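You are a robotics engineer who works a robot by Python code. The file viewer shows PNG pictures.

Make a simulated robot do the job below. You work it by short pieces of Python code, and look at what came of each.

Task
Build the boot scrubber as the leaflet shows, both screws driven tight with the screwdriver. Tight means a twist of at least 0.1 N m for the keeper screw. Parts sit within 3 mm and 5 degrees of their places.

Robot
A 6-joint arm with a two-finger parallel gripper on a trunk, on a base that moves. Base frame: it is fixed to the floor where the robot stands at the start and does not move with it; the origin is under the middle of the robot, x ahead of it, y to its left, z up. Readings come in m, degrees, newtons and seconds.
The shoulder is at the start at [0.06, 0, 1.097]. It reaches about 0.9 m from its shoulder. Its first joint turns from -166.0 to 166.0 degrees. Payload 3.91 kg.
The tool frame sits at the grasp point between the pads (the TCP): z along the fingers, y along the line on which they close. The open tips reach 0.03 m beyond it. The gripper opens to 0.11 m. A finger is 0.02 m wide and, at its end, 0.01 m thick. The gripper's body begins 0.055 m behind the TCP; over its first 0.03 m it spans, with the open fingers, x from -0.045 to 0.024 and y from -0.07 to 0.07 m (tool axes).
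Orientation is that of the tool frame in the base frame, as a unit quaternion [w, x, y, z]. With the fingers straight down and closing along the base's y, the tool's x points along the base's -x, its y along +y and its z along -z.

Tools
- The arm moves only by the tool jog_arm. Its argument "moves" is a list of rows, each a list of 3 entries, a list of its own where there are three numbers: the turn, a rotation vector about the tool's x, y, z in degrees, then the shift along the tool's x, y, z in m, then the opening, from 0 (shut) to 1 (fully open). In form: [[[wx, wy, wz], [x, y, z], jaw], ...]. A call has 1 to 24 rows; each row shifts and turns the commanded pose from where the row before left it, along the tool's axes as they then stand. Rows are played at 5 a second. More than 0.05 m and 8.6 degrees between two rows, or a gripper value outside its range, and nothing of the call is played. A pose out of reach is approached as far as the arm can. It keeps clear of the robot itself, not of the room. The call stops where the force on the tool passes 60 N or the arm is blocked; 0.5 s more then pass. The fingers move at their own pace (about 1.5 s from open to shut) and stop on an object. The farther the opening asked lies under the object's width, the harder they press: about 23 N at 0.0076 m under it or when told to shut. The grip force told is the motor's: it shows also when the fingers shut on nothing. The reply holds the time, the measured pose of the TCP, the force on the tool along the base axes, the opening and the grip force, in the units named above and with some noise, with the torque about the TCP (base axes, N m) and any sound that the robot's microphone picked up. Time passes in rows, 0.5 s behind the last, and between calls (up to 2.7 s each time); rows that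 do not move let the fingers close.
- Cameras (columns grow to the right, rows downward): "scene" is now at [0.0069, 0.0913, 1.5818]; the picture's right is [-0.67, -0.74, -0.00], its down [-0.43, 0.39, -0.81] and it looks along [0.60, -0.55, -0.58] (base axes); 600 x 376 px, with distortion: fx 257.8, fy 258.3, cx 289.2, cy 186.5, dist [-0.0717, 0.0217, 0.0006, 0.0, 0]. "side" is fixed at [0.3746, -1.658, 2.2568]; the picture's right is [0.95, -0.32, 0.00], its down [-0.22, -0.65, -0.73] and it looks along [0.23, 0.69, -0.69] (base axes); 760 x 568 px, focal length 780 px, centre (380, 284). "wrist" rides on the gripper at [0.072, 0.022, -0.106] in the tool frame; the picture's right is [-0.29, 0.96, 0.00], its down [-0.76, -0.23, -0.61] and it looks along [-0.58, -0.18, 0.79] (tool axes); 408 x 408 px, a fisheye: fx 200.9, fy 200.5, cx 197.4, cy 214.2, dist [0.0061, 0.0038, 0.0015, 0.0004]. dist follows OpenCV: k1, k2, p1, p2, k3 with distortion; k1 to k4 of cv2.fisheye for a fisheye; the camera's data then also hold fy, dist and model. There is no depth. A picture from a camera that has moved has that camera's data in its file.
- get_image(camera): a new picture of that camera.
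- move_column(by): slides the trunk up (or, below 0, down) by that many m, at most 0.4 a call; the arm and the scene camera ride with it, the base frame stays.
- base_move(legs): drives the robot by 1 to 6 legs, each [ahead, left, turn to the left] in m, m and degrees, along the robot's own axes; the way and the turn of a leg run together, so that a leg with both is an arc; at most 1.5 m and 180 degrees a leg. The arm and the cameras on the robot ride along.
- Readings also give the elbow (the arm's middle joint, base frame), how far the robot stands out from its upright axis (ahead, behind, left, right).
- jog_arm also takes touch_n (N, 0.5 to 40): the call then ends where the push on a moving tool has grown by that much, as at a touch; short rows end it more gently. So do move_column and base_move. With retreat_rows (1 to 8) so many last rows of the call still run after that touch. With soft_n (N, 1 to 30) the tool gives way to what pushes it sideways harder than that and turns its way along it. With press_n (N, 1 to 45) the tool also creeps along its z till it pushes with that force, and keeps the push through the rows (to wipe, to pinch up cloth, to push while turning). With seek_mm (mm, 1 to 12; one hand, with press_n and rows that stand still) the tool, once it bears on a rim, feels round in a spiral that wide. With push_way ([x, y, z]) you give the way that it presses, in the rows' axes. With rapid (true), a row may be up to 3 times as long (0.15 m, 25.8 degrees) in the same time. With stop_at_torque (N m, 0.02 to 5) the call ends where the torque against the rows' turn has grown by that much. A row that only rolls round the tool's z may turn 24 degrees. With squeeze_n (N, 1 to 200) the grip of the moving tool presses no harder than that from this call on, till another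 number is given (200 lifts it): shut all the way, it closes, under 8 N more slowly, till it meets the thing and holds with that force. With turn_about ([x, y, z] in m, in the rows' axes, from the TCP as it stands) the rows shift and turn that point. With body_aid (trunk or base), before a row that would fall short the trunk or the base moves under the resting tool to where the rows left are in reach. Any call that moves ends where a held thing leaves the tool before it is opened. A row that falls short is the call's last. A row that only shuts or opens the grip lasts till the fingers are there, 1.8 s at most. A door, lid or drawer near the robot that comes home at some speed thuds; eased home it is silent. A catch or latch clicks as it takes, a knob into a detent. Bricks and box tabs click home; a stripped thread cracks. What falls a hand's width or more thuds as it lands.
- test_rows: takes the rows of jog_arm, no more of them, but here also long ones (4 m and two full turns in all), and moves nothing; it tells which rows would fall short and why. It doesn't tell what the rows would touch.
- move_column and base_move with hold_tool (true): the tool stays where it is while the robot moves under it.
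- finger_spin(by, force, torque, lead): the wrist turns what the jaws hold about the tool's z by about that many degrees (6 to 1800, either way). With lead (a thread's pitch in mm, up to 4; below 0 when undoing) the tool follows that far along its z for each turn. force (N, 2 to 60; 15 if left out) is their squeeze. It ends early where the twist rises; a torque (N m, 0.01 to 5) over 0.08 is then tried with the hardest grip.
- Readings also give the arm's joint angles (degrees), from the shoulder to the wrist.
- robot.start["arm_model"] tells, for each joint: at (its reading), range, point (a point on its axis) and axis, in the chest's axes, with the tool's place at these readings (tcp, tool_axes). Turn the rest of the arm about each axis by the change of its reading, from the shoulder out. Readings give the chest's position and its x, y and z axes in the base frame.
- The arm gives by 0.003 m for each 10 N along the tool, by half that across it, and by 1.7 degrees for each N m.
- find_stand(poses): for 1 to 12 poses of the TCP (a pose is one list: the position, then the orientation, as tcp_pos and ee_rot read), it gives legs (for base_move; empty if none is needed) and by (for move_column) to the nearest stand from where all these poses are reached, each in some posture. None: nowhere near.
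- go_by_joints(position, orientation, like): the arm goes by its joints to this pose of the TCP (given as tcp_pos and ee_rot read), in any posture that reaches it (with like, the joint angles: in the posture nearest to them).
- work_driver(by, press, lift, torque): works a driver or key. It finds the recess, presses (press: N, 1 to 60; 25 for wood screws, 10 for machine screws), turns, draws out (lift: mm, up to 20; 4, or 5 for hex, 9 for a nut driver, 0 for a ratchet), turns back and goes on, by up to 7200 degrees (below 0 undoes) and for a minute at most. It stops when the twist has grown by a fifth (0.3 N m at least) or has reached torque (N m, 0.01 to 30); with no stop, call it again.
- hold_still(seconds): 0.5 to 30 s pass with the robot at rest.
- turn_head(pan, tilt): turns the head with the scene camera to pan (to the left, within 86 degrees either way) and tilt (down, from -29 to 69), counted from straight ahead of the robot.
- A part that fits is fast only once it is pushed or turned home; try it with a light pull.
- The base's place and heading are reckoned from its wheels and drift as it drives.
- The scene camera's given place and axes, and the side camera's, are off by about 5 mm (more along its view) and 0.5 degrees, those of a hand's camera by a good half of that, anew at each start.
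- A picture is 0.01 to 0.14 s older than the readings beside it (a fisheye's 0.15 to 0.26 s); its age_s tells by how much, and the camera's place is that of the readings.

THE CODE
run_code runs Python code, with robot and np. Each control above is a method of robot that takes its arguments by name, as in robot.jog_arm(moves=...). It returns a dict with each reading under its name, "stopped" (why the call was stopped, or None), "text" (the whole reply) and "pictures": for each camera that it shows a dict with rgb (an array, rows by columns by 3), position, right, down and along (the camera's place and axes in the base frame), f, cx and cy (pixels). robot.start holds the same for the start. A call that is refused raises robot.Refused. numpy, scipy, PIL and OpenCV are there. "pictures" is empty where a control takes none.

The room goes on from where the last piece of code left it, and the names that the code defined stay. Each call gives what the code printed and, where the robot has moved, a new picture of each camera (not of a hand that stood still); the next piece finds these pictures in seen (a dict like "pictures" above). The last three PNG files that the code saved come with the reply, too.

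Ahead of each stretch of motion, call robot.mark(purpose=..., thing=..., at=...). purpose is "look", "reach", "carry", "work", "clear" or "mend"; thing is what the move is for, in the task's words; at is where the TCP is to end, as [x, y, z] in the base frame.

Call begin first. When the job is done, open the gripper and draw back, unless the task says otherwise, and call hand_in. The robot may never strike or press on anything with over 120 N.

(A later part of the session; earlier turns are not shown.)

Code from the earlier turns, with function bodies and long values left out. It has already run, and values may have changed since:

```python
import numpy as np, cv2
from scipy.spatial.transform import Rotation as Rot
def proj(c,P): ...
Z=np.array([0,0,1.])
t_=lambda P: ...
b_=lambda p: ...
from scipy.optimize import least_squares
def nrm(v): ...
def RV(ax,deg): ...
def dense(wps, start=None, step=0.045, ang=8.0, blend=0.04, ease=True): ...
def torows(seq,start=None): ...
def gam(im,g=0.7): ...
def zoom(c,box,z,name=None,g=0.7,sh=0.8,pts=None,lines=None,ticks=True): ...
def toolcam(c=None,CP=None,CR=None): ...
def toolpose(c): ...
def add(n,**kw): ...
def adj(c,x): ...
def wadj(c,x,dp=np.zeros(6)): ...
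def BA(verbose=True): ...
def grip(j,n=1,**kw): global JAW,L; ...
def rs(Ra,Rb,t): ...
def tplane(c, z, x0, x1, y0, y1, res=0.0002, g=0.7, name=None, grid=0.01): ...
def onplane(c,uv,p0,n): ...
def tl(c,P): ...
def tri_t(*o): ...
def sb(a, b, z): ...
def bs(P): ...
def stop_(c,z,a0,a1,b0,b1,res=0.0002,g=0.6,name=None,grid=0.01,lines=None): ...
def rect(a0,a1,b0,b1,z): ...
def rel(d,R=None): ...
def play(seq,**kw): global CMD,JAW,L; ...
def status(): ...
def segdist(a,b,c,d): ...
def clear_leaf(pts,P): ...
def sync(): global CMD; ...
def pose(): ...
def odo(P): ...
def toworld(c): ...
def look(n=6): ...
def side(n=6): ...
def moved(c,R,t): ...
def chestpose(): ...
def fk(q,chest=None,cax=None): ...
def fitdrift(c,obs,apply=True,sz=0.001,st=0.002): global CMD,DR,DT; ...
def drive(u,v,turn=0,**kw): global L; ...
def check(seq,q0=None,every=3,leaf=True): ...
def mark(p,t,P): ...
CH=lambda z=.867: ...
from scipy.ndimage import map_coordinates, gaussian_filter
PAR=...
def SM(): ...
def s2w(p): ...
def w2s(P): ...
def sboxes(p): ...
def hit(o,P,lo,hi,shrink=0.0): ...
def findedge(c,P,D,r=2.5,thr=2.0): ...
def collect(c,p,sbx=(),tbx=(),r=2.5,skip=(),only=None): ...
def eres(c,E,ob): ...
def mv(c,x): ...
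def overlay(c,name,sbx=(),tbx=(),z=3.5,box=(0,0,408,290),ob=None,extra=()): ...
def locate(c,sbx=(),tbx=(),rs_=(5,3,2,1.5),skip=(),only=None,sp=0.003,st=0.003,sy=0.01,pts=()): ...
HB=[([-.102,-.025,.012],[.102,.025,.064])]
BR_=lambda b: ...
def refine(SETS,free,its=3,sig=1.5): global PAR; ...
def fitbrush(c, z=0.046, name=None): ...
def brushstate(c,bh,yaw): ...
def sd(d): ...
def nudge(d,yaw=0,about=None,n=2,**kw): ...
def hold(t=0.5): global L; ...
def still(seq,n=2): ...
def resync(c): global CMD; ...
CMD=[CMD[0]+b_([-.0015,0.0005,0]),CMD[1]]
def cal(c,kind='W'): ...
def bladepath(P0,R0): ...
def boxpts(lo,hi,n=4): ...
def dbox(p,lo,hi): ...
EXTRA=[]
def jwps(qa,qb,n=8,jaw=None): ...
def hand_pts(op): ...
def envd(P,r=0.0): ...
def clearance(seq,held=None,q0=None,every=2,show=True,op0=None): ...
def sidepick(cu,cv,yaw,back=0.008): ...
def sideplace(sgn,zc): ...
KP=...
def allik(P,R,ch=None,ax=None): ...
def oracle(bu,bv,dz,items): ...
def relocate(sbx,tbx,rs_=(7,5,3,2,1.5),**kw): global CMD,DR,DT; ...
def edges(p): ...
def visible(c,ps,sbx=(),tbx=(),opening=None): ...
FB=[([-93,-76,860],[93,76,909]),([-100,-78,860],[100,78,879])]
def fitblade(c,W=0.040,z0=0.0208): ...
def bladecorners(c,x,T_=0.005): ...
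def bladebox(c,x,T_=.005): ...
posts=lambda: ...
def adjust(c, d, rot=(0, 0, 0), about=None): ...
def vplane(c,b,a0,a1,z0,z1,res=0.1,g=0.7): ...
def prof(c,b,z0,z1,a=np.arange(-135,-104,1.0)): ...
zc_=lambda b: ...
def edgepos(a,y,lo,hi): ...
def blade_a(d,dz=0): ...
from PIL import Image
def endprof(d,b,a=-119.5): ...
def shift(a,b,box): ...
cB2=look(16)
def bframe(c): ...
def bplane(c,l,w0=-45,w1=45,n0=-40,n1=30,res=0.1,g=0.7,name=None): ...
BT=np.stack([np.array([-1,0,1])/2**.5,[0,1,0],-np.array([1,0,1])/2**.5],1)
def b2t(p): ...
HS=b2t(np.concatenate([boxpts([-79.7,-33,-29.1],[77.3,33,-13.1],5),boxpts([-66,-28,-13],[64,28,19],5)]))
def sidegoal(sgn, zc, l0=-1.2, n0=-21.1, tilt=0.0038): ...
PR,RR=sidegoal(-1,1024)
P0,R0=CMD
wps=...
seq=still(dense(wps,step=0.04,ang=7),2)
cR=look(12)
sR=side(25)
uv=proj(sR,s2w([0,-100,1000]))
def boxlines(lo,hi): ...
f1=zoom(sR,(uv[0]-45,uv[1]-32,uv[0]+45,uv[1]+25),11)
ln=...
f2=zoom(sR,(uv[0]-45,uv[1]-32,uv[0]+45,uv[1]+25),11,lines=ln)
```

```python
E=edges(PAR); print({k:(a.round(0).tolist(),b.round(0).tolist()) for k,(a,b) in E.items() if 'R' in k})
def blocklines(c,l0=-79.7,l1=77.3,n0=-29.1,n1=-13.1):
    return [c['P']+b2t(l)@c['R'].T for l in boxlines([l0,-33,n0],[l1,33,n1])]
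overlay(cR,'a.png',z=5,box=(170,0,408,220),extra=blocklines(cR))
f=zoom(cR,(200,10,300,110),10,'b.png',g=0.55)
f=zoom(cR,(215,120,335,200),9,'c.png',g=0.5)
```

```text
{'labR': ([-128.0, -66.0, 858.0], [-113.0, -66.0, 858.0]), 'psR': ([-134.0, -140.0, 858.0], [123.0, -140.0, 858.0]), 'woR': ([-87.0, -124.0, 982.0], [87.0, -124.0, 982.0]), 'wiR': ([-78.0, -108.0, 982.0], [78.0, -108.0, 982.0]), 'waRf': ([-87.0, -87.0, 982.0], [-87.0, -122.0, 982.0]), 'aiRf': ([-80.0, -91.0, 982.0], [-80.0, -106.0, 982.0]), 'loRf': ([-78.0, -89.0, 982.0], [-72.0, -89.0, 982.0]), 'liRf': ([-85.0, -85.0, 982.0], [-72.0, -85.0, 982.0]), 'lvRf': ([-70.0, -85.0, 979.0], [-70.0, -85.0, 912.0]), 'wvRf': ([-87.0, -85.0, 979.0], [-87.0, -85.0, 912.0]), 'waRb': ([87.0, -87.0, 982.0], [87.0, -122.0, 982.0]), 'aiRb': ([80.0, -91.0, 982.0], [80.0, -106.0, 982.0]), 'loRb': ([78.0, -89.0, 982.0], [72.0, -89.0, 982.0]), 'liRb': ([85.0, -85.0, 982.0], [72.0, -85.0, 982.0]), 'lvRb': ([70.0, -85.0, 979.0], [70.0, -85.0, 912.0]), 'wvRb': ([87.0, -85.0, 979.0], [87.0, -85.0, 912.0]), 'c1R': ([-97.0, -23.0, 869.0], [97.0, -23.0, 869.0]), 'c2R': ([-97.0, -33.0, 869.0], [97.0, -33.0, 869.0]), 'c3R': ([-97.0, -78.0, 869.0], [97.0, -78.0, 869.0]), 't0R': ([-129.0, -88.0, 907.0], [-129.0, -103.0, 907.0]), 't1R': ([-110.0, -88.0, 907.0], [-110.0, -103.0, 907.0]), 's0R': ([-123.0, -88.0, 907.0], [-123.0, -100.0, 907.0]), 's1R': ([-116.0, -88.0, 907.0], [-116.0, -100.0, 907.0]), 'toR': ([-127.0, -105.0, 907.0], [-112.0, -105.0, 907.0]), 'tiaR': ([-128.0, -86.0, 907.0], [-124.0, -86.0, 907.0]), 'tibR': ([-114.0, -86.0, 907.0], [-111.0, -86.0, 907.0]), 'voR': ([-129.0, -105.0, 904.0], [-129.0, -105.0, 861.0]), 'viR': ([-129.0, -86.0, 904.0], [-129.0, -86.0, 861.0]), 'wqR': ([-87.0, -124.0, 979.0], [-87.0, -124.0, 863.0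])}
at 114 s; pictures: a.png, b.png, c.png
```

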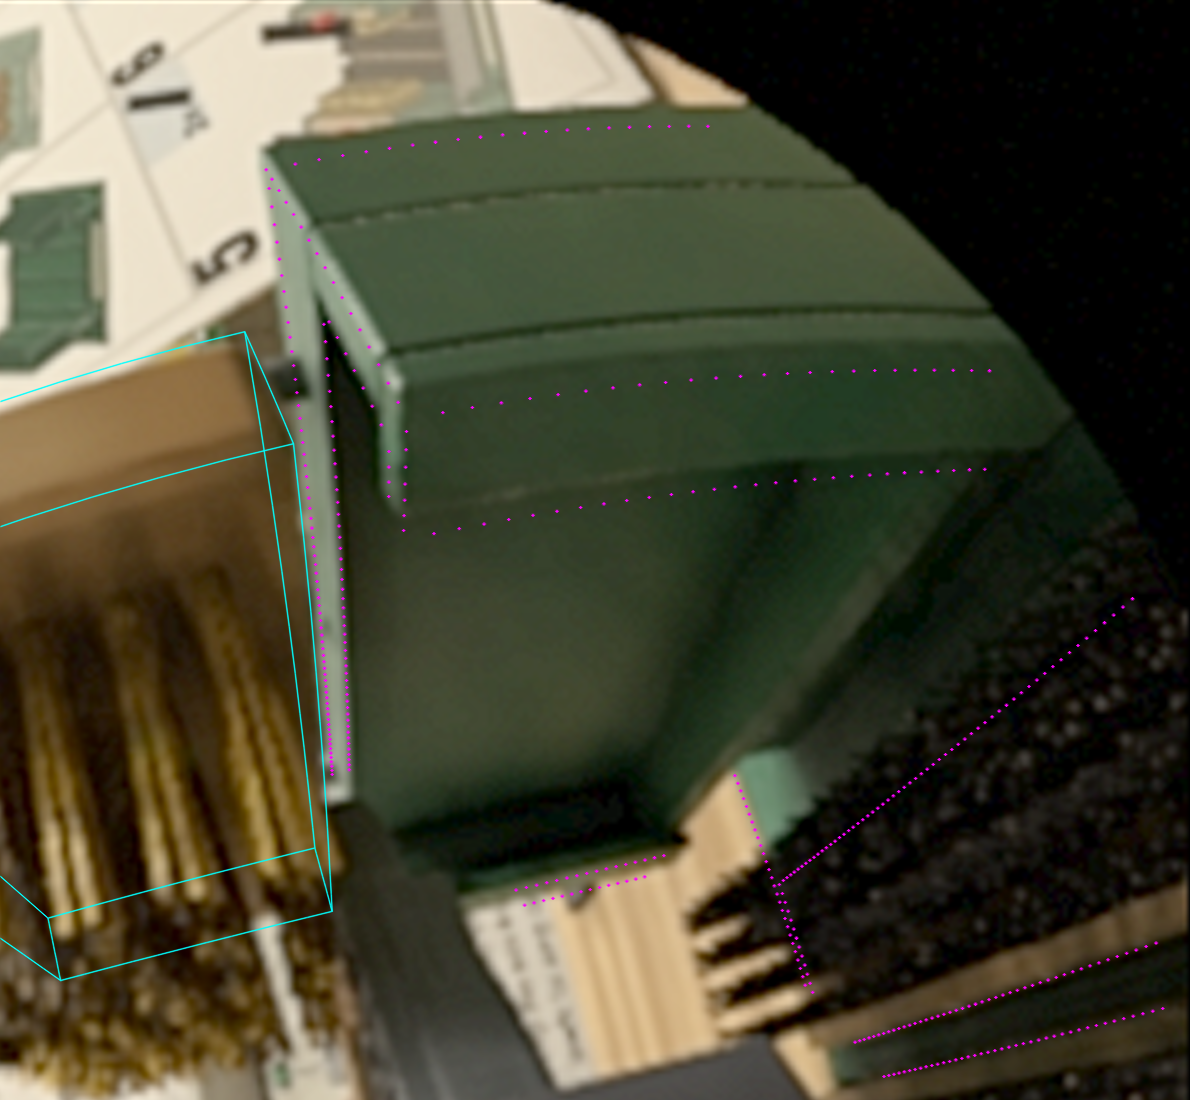

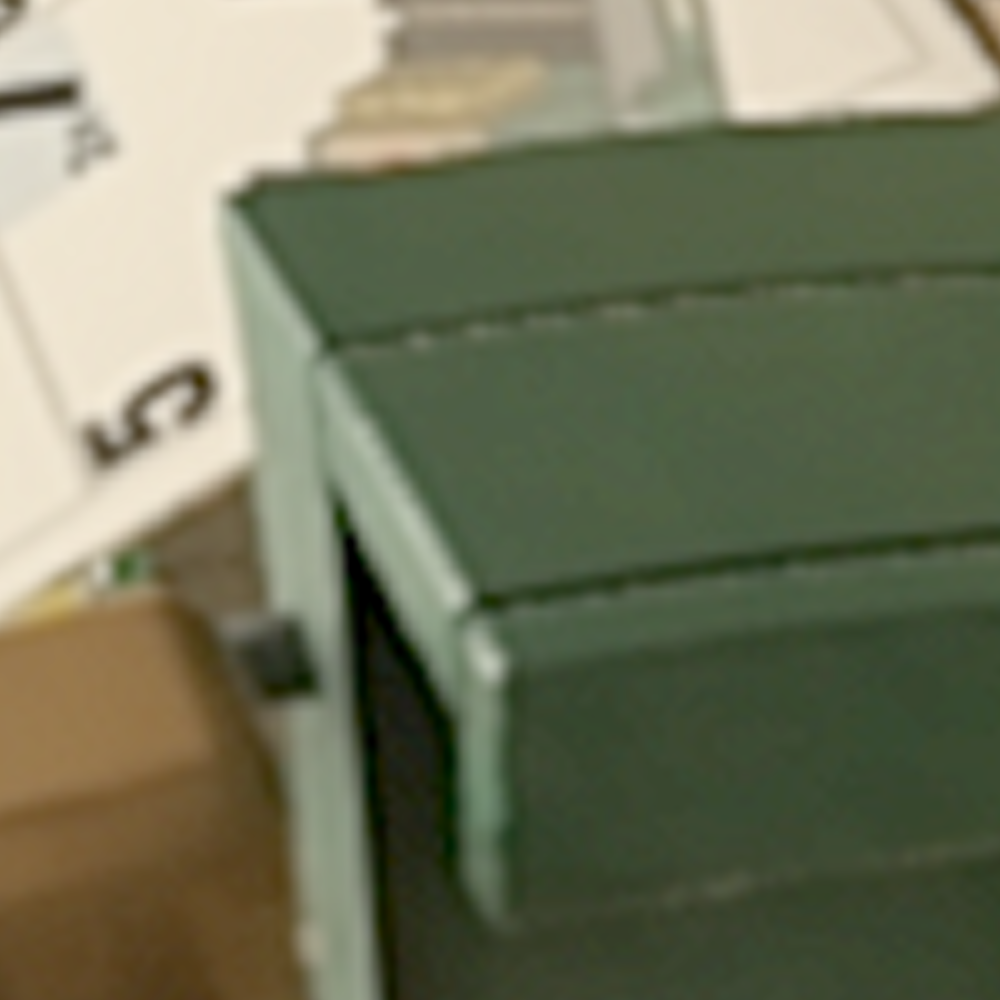

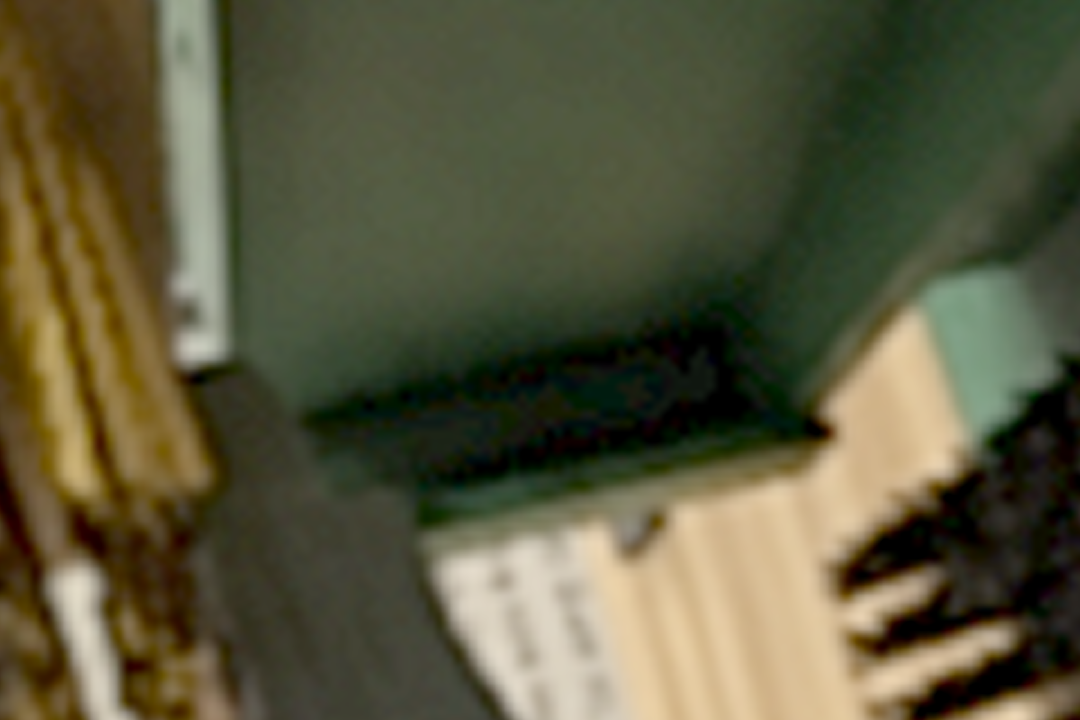

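```python
def pano(c,az0,az1,t0=-0.75,t1=0.75,daz=0.08,dt=0.0015,g=0.55,name=None,marks=()):
    az=np.radians(np.arange(az0,az1,daz)); tt=np.arange(t1,t0,-dt); A,Tt=np.meshgrid(az,tt)
    d=np.stack([np.cos(A),np.sin(A),Tt],-1)@SM()[0].T
    uv=proj(c,(c['position']+d).reshape(-1,3)).reshape(*A.shape,2).astype(np.float32)
    raw=cv2.remap(np.asarray(c['rgb']).astype(np.float32),uv[...,0],uv[...,1],cv2.INTER_CUBIC)
    im=gam(np.clip(raw,0,255),g).copy()
    for x in np.arange(np.ceil(az0/5)*5,az1,5):
        r=int(round((x-az0)/daz)); cv2.line(im,(r,0),(r,10),(0,255,255),1); cv2.putText(im,'%d'%x,(r-12,24),0,0.4,(255,0,0),1)
    for x in np.arange(np.ceil(t0*10)/10,t1,.1):
        r=int(round((t1-x)/dt)); cv2.line(im,(0,r),(10,r),(0,255,255),1); cv2.putText(im,'%.1f'%x,(12,r+4),0,0.4,(255,0,0),1)
    for m in marks:
        q=np.array(m,float)-w2s(c['position']); x=(np.degrees(np.arctan2(q[1],q[0]))-az0)/daz; y=(t1-q[2]/np.hypot(q[0],q[1]))/dt
        cv2.circle(im,(int(x*8),int(y*8)),16,(255,0,255),-1,cv2.LINE_AA,3)
    if name: Image.fromarray(im).save(name)
    return np.degrees(az),tt,raw
print(w2s(cR['position']))
az,tt,raw=pano(cR,-65,-5,-0.7,0.8,0.06,0.0015,name='a.png')
def azprof(az,tt,raw,t0,t1,a0,a1,step=3):
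    m=(tt>=t0)&(tt<=t1); k=(az>=a0)&(az<=a1); o=raw[m][:,k].mean(0)
    print('az',az[k][::step].round(2).tolist()); print('  ',o[::step,1].round(1).tolist()); return az[k],o
azprof(az,tt,raw,-.5,-.25,-60,-55); azprof(az,tt,raw,-.5,-.25,-55,-50);azprof(az,tt,raw,-.55,-.3,-47,-40);azprof(az,tt,raw,-.55,-.3,-39,-33); azprof(az,tt,raw,-.33,-.25,-17,-11);
```

```text
[-148.3501  -30.9431 1002.182 ]
az [-59.96, -59.78, -59.6, -59.42, -59.24, -59.06, -58.88, -58.7, -58.52, -58.34, -58.16, -57.98, -57.8, -57.62, -57.44, -57.26, -57.08, -56.9, -56.72, -56.54, -56.36, -56.18, -56.0, -55.82, -55.64, -55.46, -55.28, -55.1]
   [140.1999969482422, 142.60000610351562, 143.8000030517578, 143.10000610351562, 140.6999969482422, 138.60000610351562, 138.10000610351562, 140.10000610351562, 141.89999389648438, 139.0, 123.0999984741211, 94.19999694824219, 65.30000305175781, 47.5, 43.70000076293945, 45.29999923706055, 46.20000076293945, 46.29999923706055, 46.20000076293945, 46.099998474121094, 46.20000076293945, 46.20000076293945, 46.20000076293945, 46.099998474121094, 46.0, 45.79999923706055, 45.70000076293945, 45.70000076293945]
az [-54.98, -54.8, -54.62, -54.44, -54.26, -54.08, -53.9, -53.72, -53.54, -53.36, -53.18, -53.0, -52.82, -52.64, -52.46, -52.28, -52.1, -51.92, -51.74, -51.56, -51.38, -51.2, -51.02, -50.84, -50.66, -50.48, -50.3, -50.12]
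   [45.70000076293945, 45.599998474121094, 45.5, 45.5, 45.20000076293945, 45.099998474121094, 44.79999923706055, 43.20000076293945, 39.400001525878906, 35.400001525878906, 35.70000076293945, 41.599998474121094, 46.099998474121094, 46.29999923706055, 45.400001525878906, 44.70000076293945, 44.79999923706055, 44.900001525878906, 44.900001525878906, 44.79999923706055, 44.70000076293945, 44.5, 44.29999923706055, 44.20000076293945, 44.20000076293945, 44.099998474121094, 44.099998474121094, 44.0]
az [-47.0, -46.82, -46.64, -46.46, -46.28, -46.1, -45.92, -45.74, -45.56, -45.38, -45.2, -45.02, -44.84, -44.66, -44.48, -44.3, -44.12, -43.94, -43.76, -43.58, -43.4, -43.22, -43.04, -42.86, -42.68, -42.5, -42.32, -42.14, -41.96, -41.78, -41.6, -41.42, -41.24, -41.06, -40.88, -40.7, -40.52, -40.34, -40.16]
   [42.70000076293945, 42.599998474121094, 42.400001525878906, 42.099998474121094, 41.900001525878906, 41.599998474121094, 40.0, 35.70000076293945, 28.5, 23.200000762939453, 24.700000762939453, 32.5, 40.099998474121094, 42.599998474121094, 42.099998474121094, 41.29999923706055, 41.0, 40.79999923706055, 40.0, 37.70000076293945, 33.900001525878906, 29.700000762939453, 26.899999618530273, 25.899999618530273, 26.0, 26.5, 26.899999618530273, 27.100000381469727, 26.899999618530273, 26.700000762939453, 26.600000381469727, 26.5, 26.5, 26.5, 26.600000381469727, 26.600000381469727, 26.700000762939453, 26.799999237060547, 26.899999618530273]
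az [-38.96, -38.78, -38.6, -38.42, -38.24, -38.06, -37.88, -37.7, -37.52, -37.34, -37.16, -36.98, -36.8, -36.62, -36.44, -36.26, -36.08, -35.9, -35.72, -35.54, -35.36, -35.18, -35.0, -34.82, -34.64, -34.46, -34.28, -34.1, -33.92, -33.74, -33.56, -33.38, -33.2, -33.02]
   [26.600000381469727, 26.5, 26.399999618530273, 26.5, 26.5, 26.399999618530273, 26.399999618530273, 26.399999618530273, 26.399999618530273, 26.399999618530273, 26.399999618530273, 26.399999618530273, 26.399999618530273, 26.799999237060547, 27.600000381469727, 27.899999618530273, 26.700000762939453, 24.299999237060547, 22.399999618530273, 21.600000381469727, 21.600000381469727, 21.899999618530273, 22.0, 22.100000381469727, 22.299999237060547, 22.5, 22.700000762939453, 22.799999237060547, 22.899999618530273, 23.100000381469727, 23.299999237060547, 23.399999618530273, 23.399999618530273, 23.5]
az [-17.0, -16.82, -16.64, -16.46, -16.28, -16.1, -15.92, -15.74, -15.56, -15.38, -15.2, -15.02, -14.84, -14.66, -14.48, -14.3, -14.12, -13.94, -13.76, -13.58, -13.4, -13.22, -13.04, -12.86, -12.68, -12.5, -12.32, -12.14, -11.96, -11.78, -11.6, -11.42, -11.24, -11.06]
   [3.0, 2.799999952316284, 2.200000047683716, 1.899999976158142, 1.7000000476837158, 1.2000000476837158, 0.8999999761581421, 1.100000023841858, 2.0999999046325684, 4.300000190734863, 7.900000095367432, 11.600000381469727, 13.899999618530273, 16.100000381469727, 22.200000762939453, 33.5, 46.5, 57.0, 63.400001525878906, 70.0, 78.9000015258789, 89.9000015258789, 99.5, 106.69999694824219, 111.5999984741211, 115.0, 119.5, 125.30000305175781, 132.39999389648438, 138.3000030517578, 142.39999389648438, 144.89999389648438, 146.5, 148.3000030517578]
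at 114 s; pictures: a.png
```

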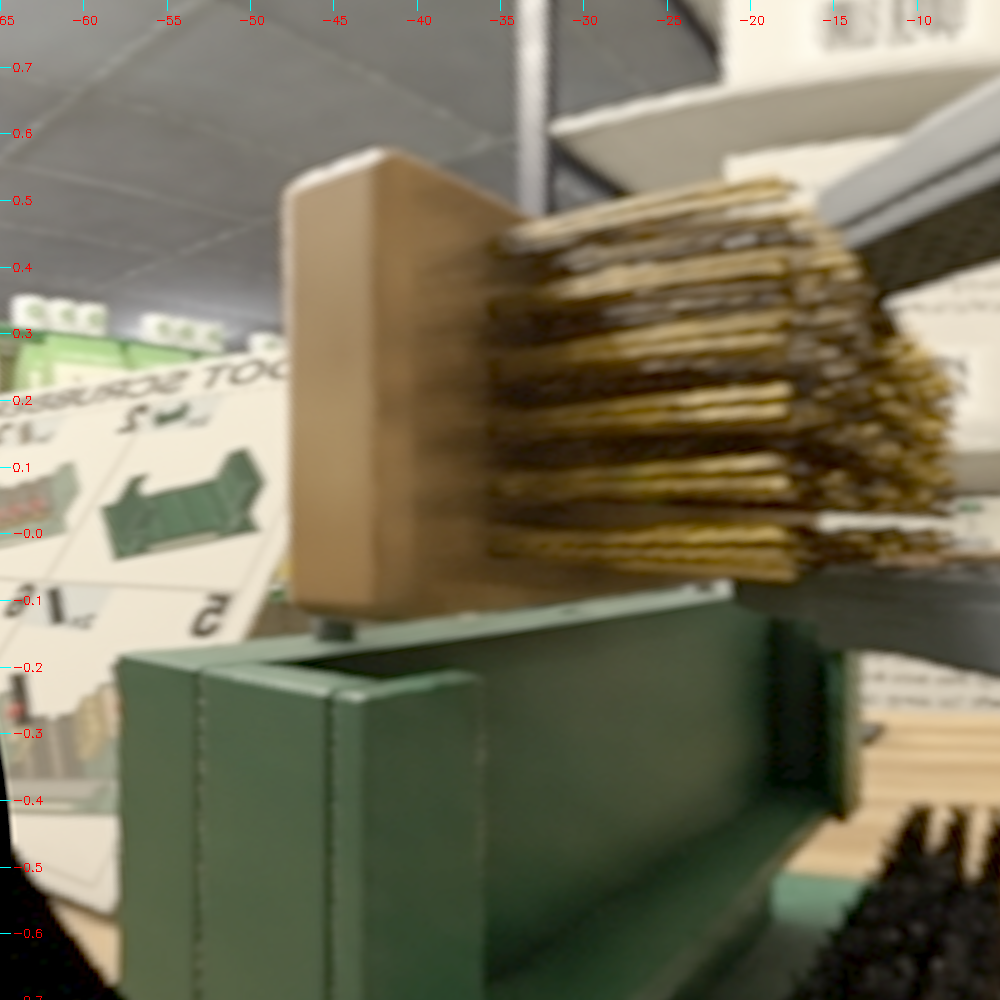

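```python
def resect(c,obs,sy=0.3):
    p0=w2s(c['position'])[:2]; Q=np.array([o[:2] for o in obs],float); A=np.array([o[2] for o in obs])
    def f(x): d=Q-p0-x[:2]; return np.r_[(np.degrees(np.arctan2(d[:,1],d[:,0]))-x[2]-A)/0.15,x[2]/sy]
    r=least_squares(f,np.zeros(3)); C=np.linalg.inv(r.jac.T@r.jac)
    print('cam shift a,b, yaw',r.x.round(2),'sd',np.sqrt(np.diag(C)).round(2),'res deg',(r.fun[:-1]*.15).round(2))
    x=np.r_[sd((r.x[0],r.x[1],0)),Z*np.radians(r.x[2])]; return mv(c,x)
obs=[(-86.7,-124.0,-57.95),(-87,-108.2,-53.2),(-87,-89.35,-45.3),(-86.7,-85.4,-43.4),(-70.5,-85.3,-36.0),(86.7,-85.2,-13.3),(-60,-116.5,-44.9),(0,-116.5,-30.8),(60,-116.5,-22.5)]
cc=resect(cR,obs)
def blockpos(c,l0=-1.2,n0=-21.1):
    for l in (-78.5,0,78.5): print('  block centre line',l,w2s(c['P']+c['R']@b2t([l0+l,33,n0])).round(2),w2s(c['P']+c['R']@b2t([l0+l,-33,n0])).round(2))
blockpos(cR); blockpos(cc)
# side camera
def hprof(d,b,z,a):
    out=0;n=0
    for zz in np.atleast_1d(z):
        uv=proj(d,s2w(np.stack([a,np.full_like(a,b),np.full_like(a,zz)],1))); out=out+np.stack([map_coordinates(d['rgb'][...,j].astype(float),[uv[:,1],uv[:,0]],order=1) for j in range(3)],1); n+=1
    return out/n
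aa=np.arange(-100,100,.25)
o=hprof(sR,-105,np.arange(1000,1045,2),aa); print('block front',edgepos(aa,o[:,0],-84,-70)); o=hprof(sR,-93,np.arange(1010,1045,2),aa); print('block back',edgepos(aa,o[:,0],72,88))
for a0 in (-60,60):
    o=hprof(sR,-116.5,[987,988,989],aa)[:,2]; m=abs(aa-a0)<7; w=np.maximum(o[m]-o[m].min()-20,0); print('pin',(aa[m]*w).sum()/w.sum())
o=hprof(sR,-116.5,[981,982,983],aa)[:,1]; m=abs(aa)<7; w=np.maximum(np.median(o[m])-o[m],0); print('hole',(aa[m]*w).sum()/w.sum())
```

```text
cam shift a,b, yaw [ 3.33  0.38 -0.09] sd [0.44 0.62 0.15] res deg [ 0.01  0.06  0.01  0.25 -0.21  0.12 -0.32  0.23 -0.16]
  block centre line -78.5 [-79.76 -99.41 989.91] [ -80.11  -99.57 1055.91]
  block centre line 0 [ -1.26 -99.83 990.33] [  -1.61  -99.99 1056.33]
  block centre line 78.5 [  77.24 -100.25  990.76] [  76.89 -100.41 1056.76]
  block centre line -78.5 [-76.53 -99.13 989.91] [ -76.89  -99.29 1055.91]
  block centre line 0 [  1.97 -99.67 990.33] [   1.61  -99.83 1056.33]
  block centre line 78.5 [  80.47 -100.2   990.76] [  80.11 -100.36 1056.76]
block front -76.26
block back 81.12
pin -59.791002297488006
pin 59.99922238130798
hole -1.5529157688265496
at 114 s; pictures: none, as the robot has not moved
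```

```python
ctr=cc['P']+cc['R']@b2t([-1.2,0,-21.1])
P1,R1=adjust(cc,(-2.1,0.8,-3),(0,0.3,0.15),ctr)
P2=P1+sd((0,0,-32))
print('final centre z',w2s(ctr)[2]-35)
seq=[(P1,R1,0),(P1+sd((0,0,-2)),R1,0)]+[(P1+sd((0,0,-d)),R1,0) for d in (6,10,16,24,32)]
off=CMD[0]-cc['P']
clearance([(p-off,r,j) for p,r,j in seq[-1:]]+[(seq[-1][0]-off,R1,1.0)],op0=0.056)
mark('carry','side brush',P2)
play(seq,touch_n=4)
```

```text
final centre z 988.3338588149477
0 [0.672 0.144 0.988] [-38.  68.  89. -76.  96.  68.] e0 {'scr': 2}
1 [0.672 0.144 0.988] [-38.  68.  89. -76.  96.  68.] e0 {'scr': 2}
worst {'scr': 2, 'tab': 61, 'wall': 110, 'leaf': 176, 'chest': 168}
t 115.1 tcp(T) [0.6665 0.1444 1.0148] err mm [-4.  -0.6  0. ] deg [ 0.06 -0.55  0.01] F(T) [ 0.1  1.  -0.5] Tq [ 0.07 -0.01  0.03] open 0.0557 22.5 q [-38.9, 64.1, 0.0, 91.4, -75.3, 96.7, 66.7] chest z 1.1459
   >> ["stopped in row 5: the force on the tool changed by as much as was asked; the commanded pose now lies on the row's line, as far along as the tool got"]
at 115 s; pictures: scene, wrist, side
```

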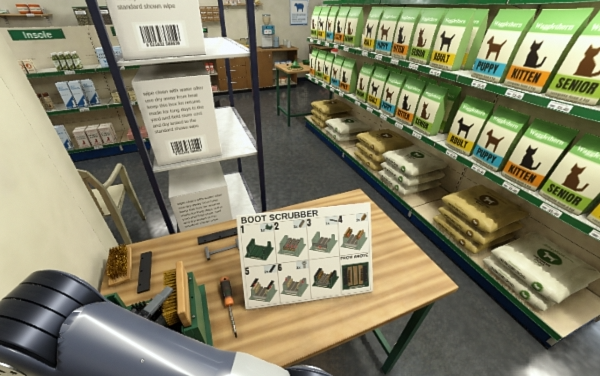

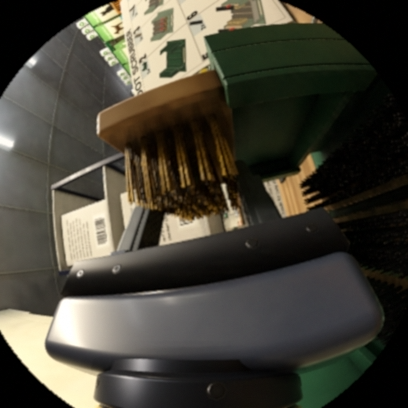

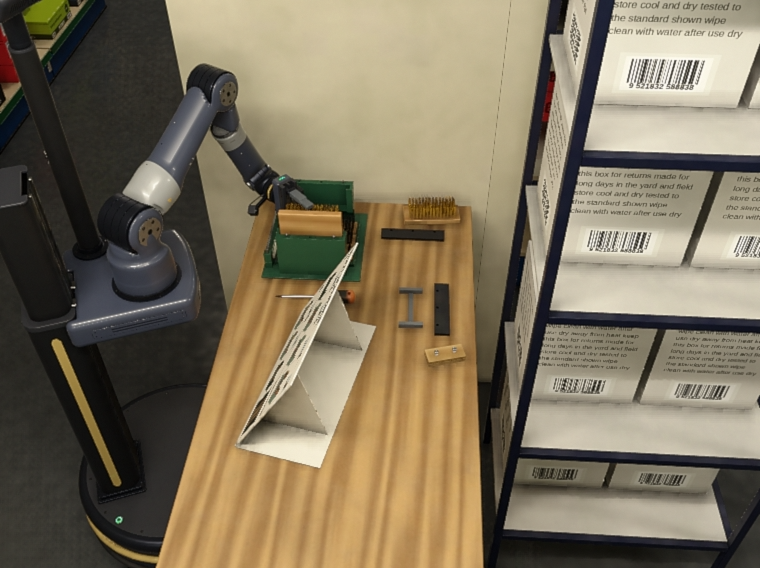

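```python
cR2=look(16); sR2=side(25)
print(w2s(cR2['position']))
az,tt,raw=pano(cR2,-65,-5,-0.7,0.8,0.06,0.0015,name='a.png')
def azmin(az,tt,raw,t0,t1,a0,a1):
    m=(tt>=t0)&(tt<=t1); k=(az>=a0)&(az<=a1); o=raw[m][:,k].mean(0)[:,1]; return az[k][o.argmin()].round(2)
def azedge(az,tt,raw,t0,t1,a0,a1,ch=1):
    m=(tt>=t0)&(tt<=t1); k=(az>=a0)&(az<=a1); o=gaussian_filter(raw[m][:,k].mean(0)[:,ch]**.7,2); g=abs(np.gradient(o)); return az[k][g.argmax()].round(2)
print(azedge(az,tt,raw,-.45,-.2,-60,-55),azmin(az,tt,raw,-.45,-.2,-55,-50),azmin(az,tt,raw,-.45,-.2,-47,-43.8),azedge(az,tt,raw,-.45,-.2,-43.5,-41),azedge(az,tt,raw,-.45,-.2,-38,-33),azedge(az,tt,raw,-.3,-.25,-15,-11))
o=hprof(sR2,-105,np.arange(992,1037,2),aa); print('block front',edgepos(aa,o[:,0],-84,-70)); o=hprof(sR2,-93,np.arange(1002,1037,2),aa); print('block back',edgepos(aa,o[:,0],72,88))
uv=proj(sR2,s2w([0,-100,1000])); f1=zoom(sR2,(uv[0]-45,uv[1]-32,uv[0]+45,uv[1]+25),11,'b.png')
hp=cR2['P']+sd((0,0,-27))+hand_pts(.11)@cR2['R'].T
for p in hp:
    d=envd(p[None])['scr']
    if d<0.008: print(w2s(p).round(0),tl(cR2,p+sd((0,0,27))).round(3),round(d*1e3,1))
```

```text
[-150.6733  -30.81    990.9772]
-57.32 -52.7 -44.84 -42.86 -35.72 -14.48
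block front -77.83
block back 79.01
[-79.  36. 911.] [-0.026  0.074 -0.105] 1.9
[-57.  14. 911.] [-0.026  0.074 -0.075] 2.1
[-91.  23. 911.] [-0.009  0.074 -0.105] 1.9
[-70.   2. 911.] [-0.009  0.074 -0.075] 2.0
[-82. -10. 911.] [ 0.009  0.074 -0.075] 1.9
[-115.   -1.  911.] [ 0.026  0.074 -0.105] 0.5
[-94. -22. 911.] [ 0.026  0.074 -0.075] 3.0
[-55. -11. 913.] [-0.01   0.072 -0.055] 4.1
[-40. -26. 913.] [-0.01   0.072 -0.034] 4.2
[-26. -41. 913.] [-0.01   0.072 -0.014] 4.3
[-11. -55. 913.] [-0.01   0.072  0.007] 4.4
[-69. -25. 913.] [ 0.01   0.072 -0.055] 4.0
[-54. -40. 913.] [ 0.01   0.072 -0.034] 4.1
[-40. -55. 913.] [ 0.01   0.072 -0.014] 4.2
[-25. -69. 913.] [0.01  0.072 0.007] 4.3
at 115 s; pictures: a.png, b.png
```

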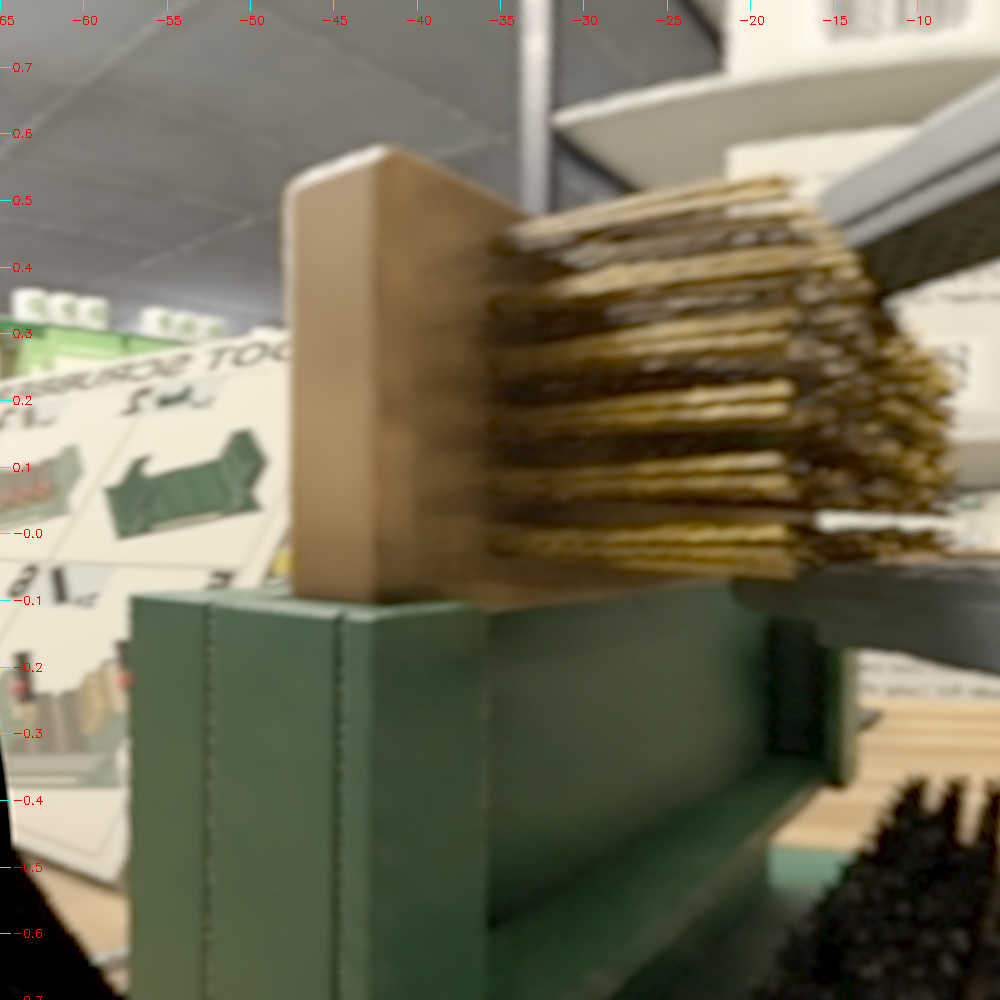

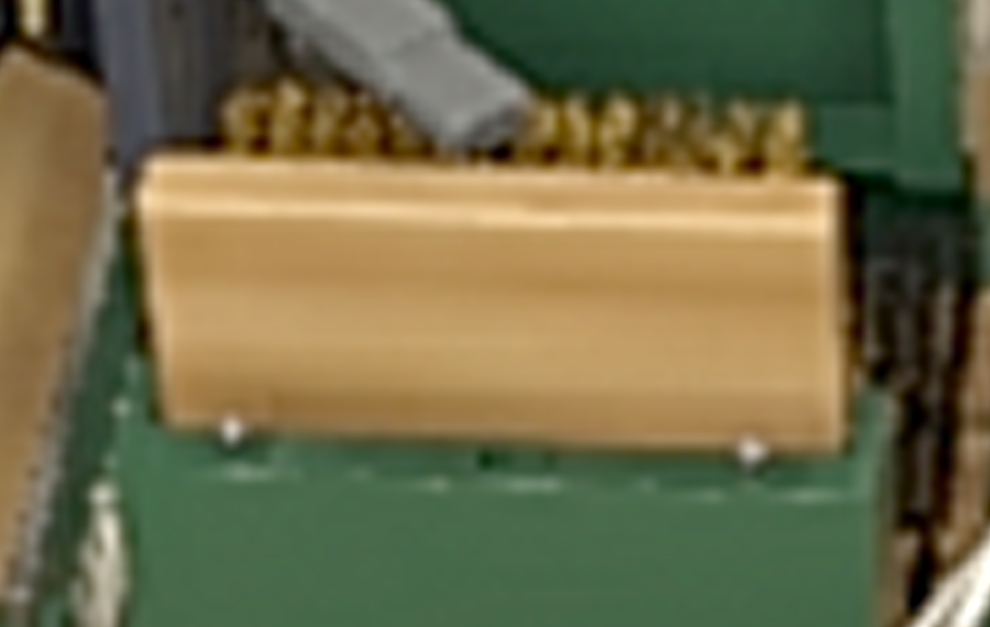

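```python
azprof(az,tt,raw,-.3,-.22,-17,-11);
obs=[(-86.7,-124.0,-57.3),(-87,-108.2,-52.65),(-87,-89.35,-44.84),(-86.7,-85.4,-42.86),(-70.5,-85.3,-35.72),(86.7,-85.2,-13.4)]
cc2=resect(cR2,obs)
def blockpos(c,l0=-1.2,n0=-21.1,tilt=.0038):
    for l in (-78.5,0,78.5): print('  block centre line',l,w2s(c['P']+c['R']@b2t([l0+l,33,n0+tilt*l])).round(2),w2s(c['P']+c['R']@b2t([l0+l,-33,n0+tilt*l])).round(2))
blockpos(cc2)
for nm,box in [('leaflet',(150,10,205,55)),('far',(60,190,115,250)),('block',(100,100,200,150))]: print(nm,shift(cR,cR2,box))
# side camera: top face edges of the block give b (with z from the top)
def bprof(d,a0,a1,z,bb):
    out=0;n=0
    for a in np.arange(a0,a1,1.):
        uv=proj(d,s2w(np.stack([np.full_like(bb,a),bb,np.full_like(bb,z)],1))); out=out+np.stack([map_coordinates(d['rgb'][...,j].astype(float),[uv[:,1],uv[:,0]],order=1) for j in range(3)],1); n+=1
    return out/n
bb=np.arange(-125,-75,.25)
for a0,a1 in [(-75,-66),(-52,-30),(-25,-8),(8,25),(30,52),(66,76)]:
    o=bprof(sR2,a0,a1,982,bb); print(a0,a1,'bottom edge',edgepos(bb,o[:,0],-114,-100))
    o=bprof(sR,a0,a1,982,bb); print('      before: wall inner edge',edgepos(bb,o[:,1],-113,-104))
```

```text
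az [-17.0, -16.82, -16.64, -16.46, -16.28, -16.1, -15.92, -15.74, -15.56, -15.38, -15.2, -15.02, -14.84, -14.66, -14.48, -14.3, -14.12, -13.94, -13.76, -13.58, -13.4, -13.22, -13.04, -12.86, -12.68, -12.5, -12.32, -12.14, -11.96, -11.78, -11.6, -11.42, -11.24, -11.06]
   [2.9000000953674316, 2.5999999046325684, 2.299999952316284, 1.7999999523162842, 1.2999999523162842, 1.0, 1.100000023841858, 1.7999999523162842, 3.4000000953674316, 6.099999904632568, 8.899999618530273, 10.699999809265137, 13.0, 19.100000381469727, 30.799999237060547, 44.20000076293945, 55.29999923706055, 62.29999923706055, 68.19999694824219, 77.69999694824219, 89.4000015258789, 99.4000015258789, 106.4000015258789, 110.5, 114.5999984741211, 120.30000305175781, 128.60000610351562, 137.5, 142.89999389648438, 144.5, 145.10000610351562, 145.6999969482422, 146.6999969482422, 147.3000030517578]
cam shift a,b, yaw [3.81 0.89 0.01] sd [0.52 0.64 0.18] res deg [-0.11  0.05  0.04  0.17 -0.24  0.08]
  block centre line -78.5 [-78.23 -98.67 978.94] [ -78.63  -98.66 1044.94]
  block centre line 0 [  0.27 -98.75 979.42] [  -0.13  -98.73 1045.42]
  block centre line 78.5 [ 78.77 -98.82 979.9 ] [  78.37  -98.81 1045.9 ]
leaflet (array([-5.46,  2.44], dtype=float32), 0.879)
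far (array([-1.29,  0.59], dtype=float32), 0.988)
block (array([-0.04,  0.15], dtype=float32), 0.997)
-75 -66 bottom edge -108.66
      before: wall inner edge -107.62
-52 -30 bottom edge -108.69
      before: wall inner edge -107.98
-25 -8 bottom edge -108.79
      before: wall inner edge -108.37
8 25 bottom edge -109.08
      before: wall inner edge -107.38
30 52 bottom edge -109.38
      before: wall inner edge -108.47
66 76 bottom edge -108.86
      before: wall inner edge -107.19
at 115 s; pictures: none, as the robot has not moved
```

```python
ctr=cc2['P']+cc2['R']@b2t([-1.2,0,-21.1])
P1,R1=adjust(cc2,(-0.3,0.7,0),(0,0,0.15),ctr)
seq=[(P1,R1,0)]+[(P1+sd((0,0,-d)),R1,0) for d in (2,5,10,16,23)]
play(seq,touch_n=5)
```

```text
t 116.8 tcp(T) [0.6672 0.1459 0.9924] err mm [-2.9  0.3  0.6] deg [ 0.18 -0.28  0.03] F(T) [-0.1  2.2 -0.8] Tq [ 0.04  0.04 -0.1 ] open 0.0557 23.3 q [-39.0, 67.2, 0.0, 90.1, -75.1, 95.9, 68.3] chest z 1.1459
at 117 s; pictures: scene, wrist, side
```

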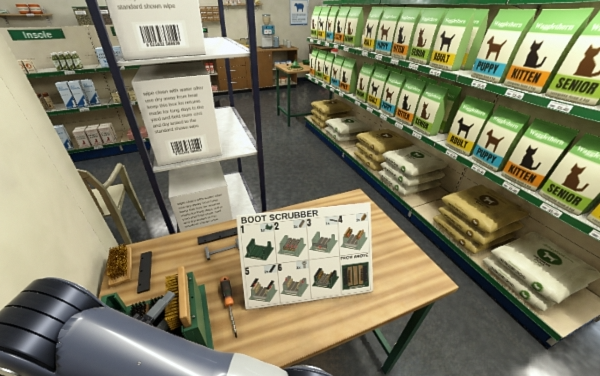

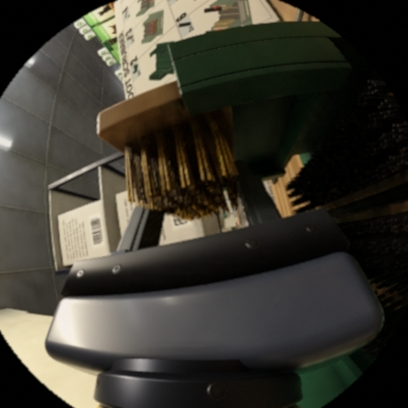

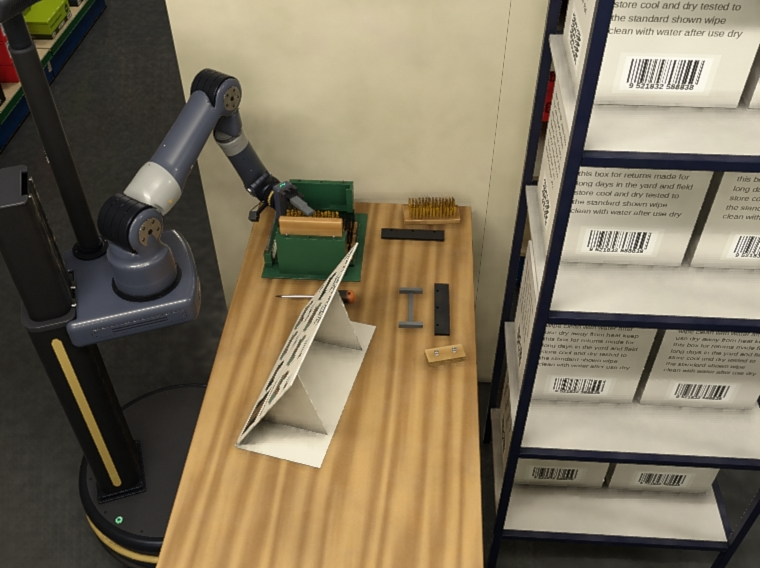

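```python
cR3=look(6)
print(w2s(cR3['P']),w2s(pose()[0]),w2s(CMD[0]))
def release_seq(P0,R0,pitch=8):
    z=R0[:,2]; ax=nrm(np.cross(Z,z)); piv=P0-z*0.03; out=[]
    for j,t in [(0.56,0),(0.66,0),(0.76,.15),(0.86,.4),(0.94,.7),(1.0,1.0)]:
        Rp=RV(ax,pitch*t); out.append((piv+Rp@(P0-piv),Rp@R0,j))
    P1,R1,_=out[-1]
    for d in (0.008,0.018,0.030,0.044): out.append((P1-R1[:,2]*d,R1,1.0))
    return out
Ptrue=s2w(w2s(cc2['P'])+[-0.3,0.7,-23])
seq=release_seq(Ptrue,CMD[1])
q=clearance(seq,every=1)
PA,RA=KP['pickA']
preA=PA+np.array(-RA[:,2]*0.058+Z*0.04)
P1,R1,_=seq[-1]
wps=[(P1-R1[:,2]*0.005+Z*0.06,R1,0.9,0.04),(b_([0.70,0.21,1.10]),rs(R1,RA,.35),0.85,0.08),(b_([0.87,0.31,1.05]),RA,0.8,0.06),(preA,RA,0.8)]
JAW=1.0; seq2=dense(wps,start=(P1,R1)); JAW=0
EXTRA.append(([-79,-107,909],[79,-58,976]))
q=clearance(seq2+[(PA,RA,.76)],q0=q,every=1)
```

```text
[-23.5825 -57.344  992.1057] [-25.3528 -54.7194 992.4   ] [-22.474  -55.0149 991.8   ]
0 [0.672 0.145 0.989] [-38.  68.  89. -76.  96.  68.] e0 {'scr': 2}
1 [0.672 0.145 0.989] [-38.  68.  89. -76.  96.  68.] e0 {'scr': 2}
2 [0.672 0.145 0.989] [-38.  67.  90. -75.  95.  67.] e0 {'scr': 1}
3 [0.672 0.145 0.988] [-38.  66.  90. -75.  93.  67.] e0 {'scr': 2}
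4 [0.672 0.145 0.986] [-38.  65.  91. -74.  91.  67.] e0 {'scr': 5}
5 [0.672 0.145 0.985] [-38.  64.  91. -73.  89.  66.] e0 {'scr': 3}
6 [0.667 0.151 0.986] [-39.  64.  91. -72.  89.  66.] e0 {'scr': 4}
7 [0.66  0.158 0.988] [-40.  64.  90. -71.  90.  65.] e0 {'scr': 6}
8 [0.651 0.166 0.989] [-42.  64.  90. -69.  91.  65.] e0 {'scr': 8}
9 [0.642 0.176 0.991] [-44.  64.  89. -68.  92.  64.] e0 {'scr': 7}
worst {'scr': 1, 'tab': 59, 'wall': 79, 'leaf': 180, 'chest': 165}
0 [0.64  0.178 1.016] [-44.  60.  90. -68.  93.  62.] e0 {'scr': 11}
1 [0.646 0.183 1.053] [-43.  55.  90. -68.  93.  59.] e0 {'scr': 24}
2 [0.659 0.19  1.068] [-42.  51.  90. -67.  89.  60.] e0 {'scr': 38}
3 [0.676 0.198 1.081] [-40.  47.  88. -66.  85.  60.] e0 {}
4 [0.693 0.207 1.089] [-38.  45.  86. -65.  80.  61.] e0 {}
5 [0.714 0.218 1.093] [-36.  44.  84. -63.  74.  63.] e0 {}
6 [0.738 0.233 1.089] [-33.  45.  81. -62.  68.  64.] e0 {}
7 [0.763 0.247 1.081] [-31.  46.  78. -60.  62.  66.] e0 {}
8 [0.788 0.262 1.074] [-28.  47.  75. -59.  55.  68.] e0 {}
9 [0.813 0.276 1.067] [-26.  49.  72. -57.  49.  70.] e0 {}
10 [0.837 0.291 1.059] [-24.  51.  69. -54.  42.  72.] e0 {}
11 [0.861 0.303 1.049] [-21.  53.  66. -52.  35.  74.] e0 {}
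12 [0.891 0.318 1.028] [-20.  59.  59. -50.  33.  72.] e0 {}
13 [0.923 0.329 0.998] [-19.  66.  50. -47.  34.  68.] e0 {'scr': 27}
14 [0.937 0.334 0.984] [-18.  70.  45. -45.  34.  66.] e0 {'scr': 17}
15 [0.977 0.338 0.903] [-16.  85.  28. -42.  35.  61.] e0 {'scr': 34, 'tab': 21}
worst {'scr': 11, 'tab': 21, 'wall': 41, 'leaf': 227, 'chest': 166}
at 117 s; pictures: none, as the robot has not moved
```

```python
seq=release_seq(CMD[0]+sd((0,0.5,0)),CMD[1])
mark('clear','side brush',seq[-1][0])
play(seq,touch_n=None) if False else play(seq)
s=side(10); uv=proj(s,s2w([0,-100,980]))
ln=[s2w(l) for l in boxlines([-78.5,-106.8,909],[78.5,-90.8,975])]
f1=zoom(s,(uv[0]-45,uv[1]-32,uv[0]+45,uv[1]+25),11); f2=zoom(s,(uv[0]-45,uv[1]-32,uv[0]+45,uv[1]+25),11,lines=ln)
Image.fromarray(np.vstack([f1.img,f2.img])).save('a.png')
c=look(4); zoom(c,(0,0,408,408),2.5,'w.png',g=0.55)
```

```text
t 119.7 tcp(T) [0.636  0.1759 0.9944] err mm [-3.1 -1.4  0.5] deg [-0.04 -0.19  0.06] F(T) [0.6 0.  0.4] Tq [-0.05  0.01 -0.01] open 0.1094 0.1 q [-44.3, 63.5, 0.0, 89.4, -67.4, 92.2, 64.9] chest z 1.146
at 120 s; pictures: scene, wrist, side, a.png, w.png
```

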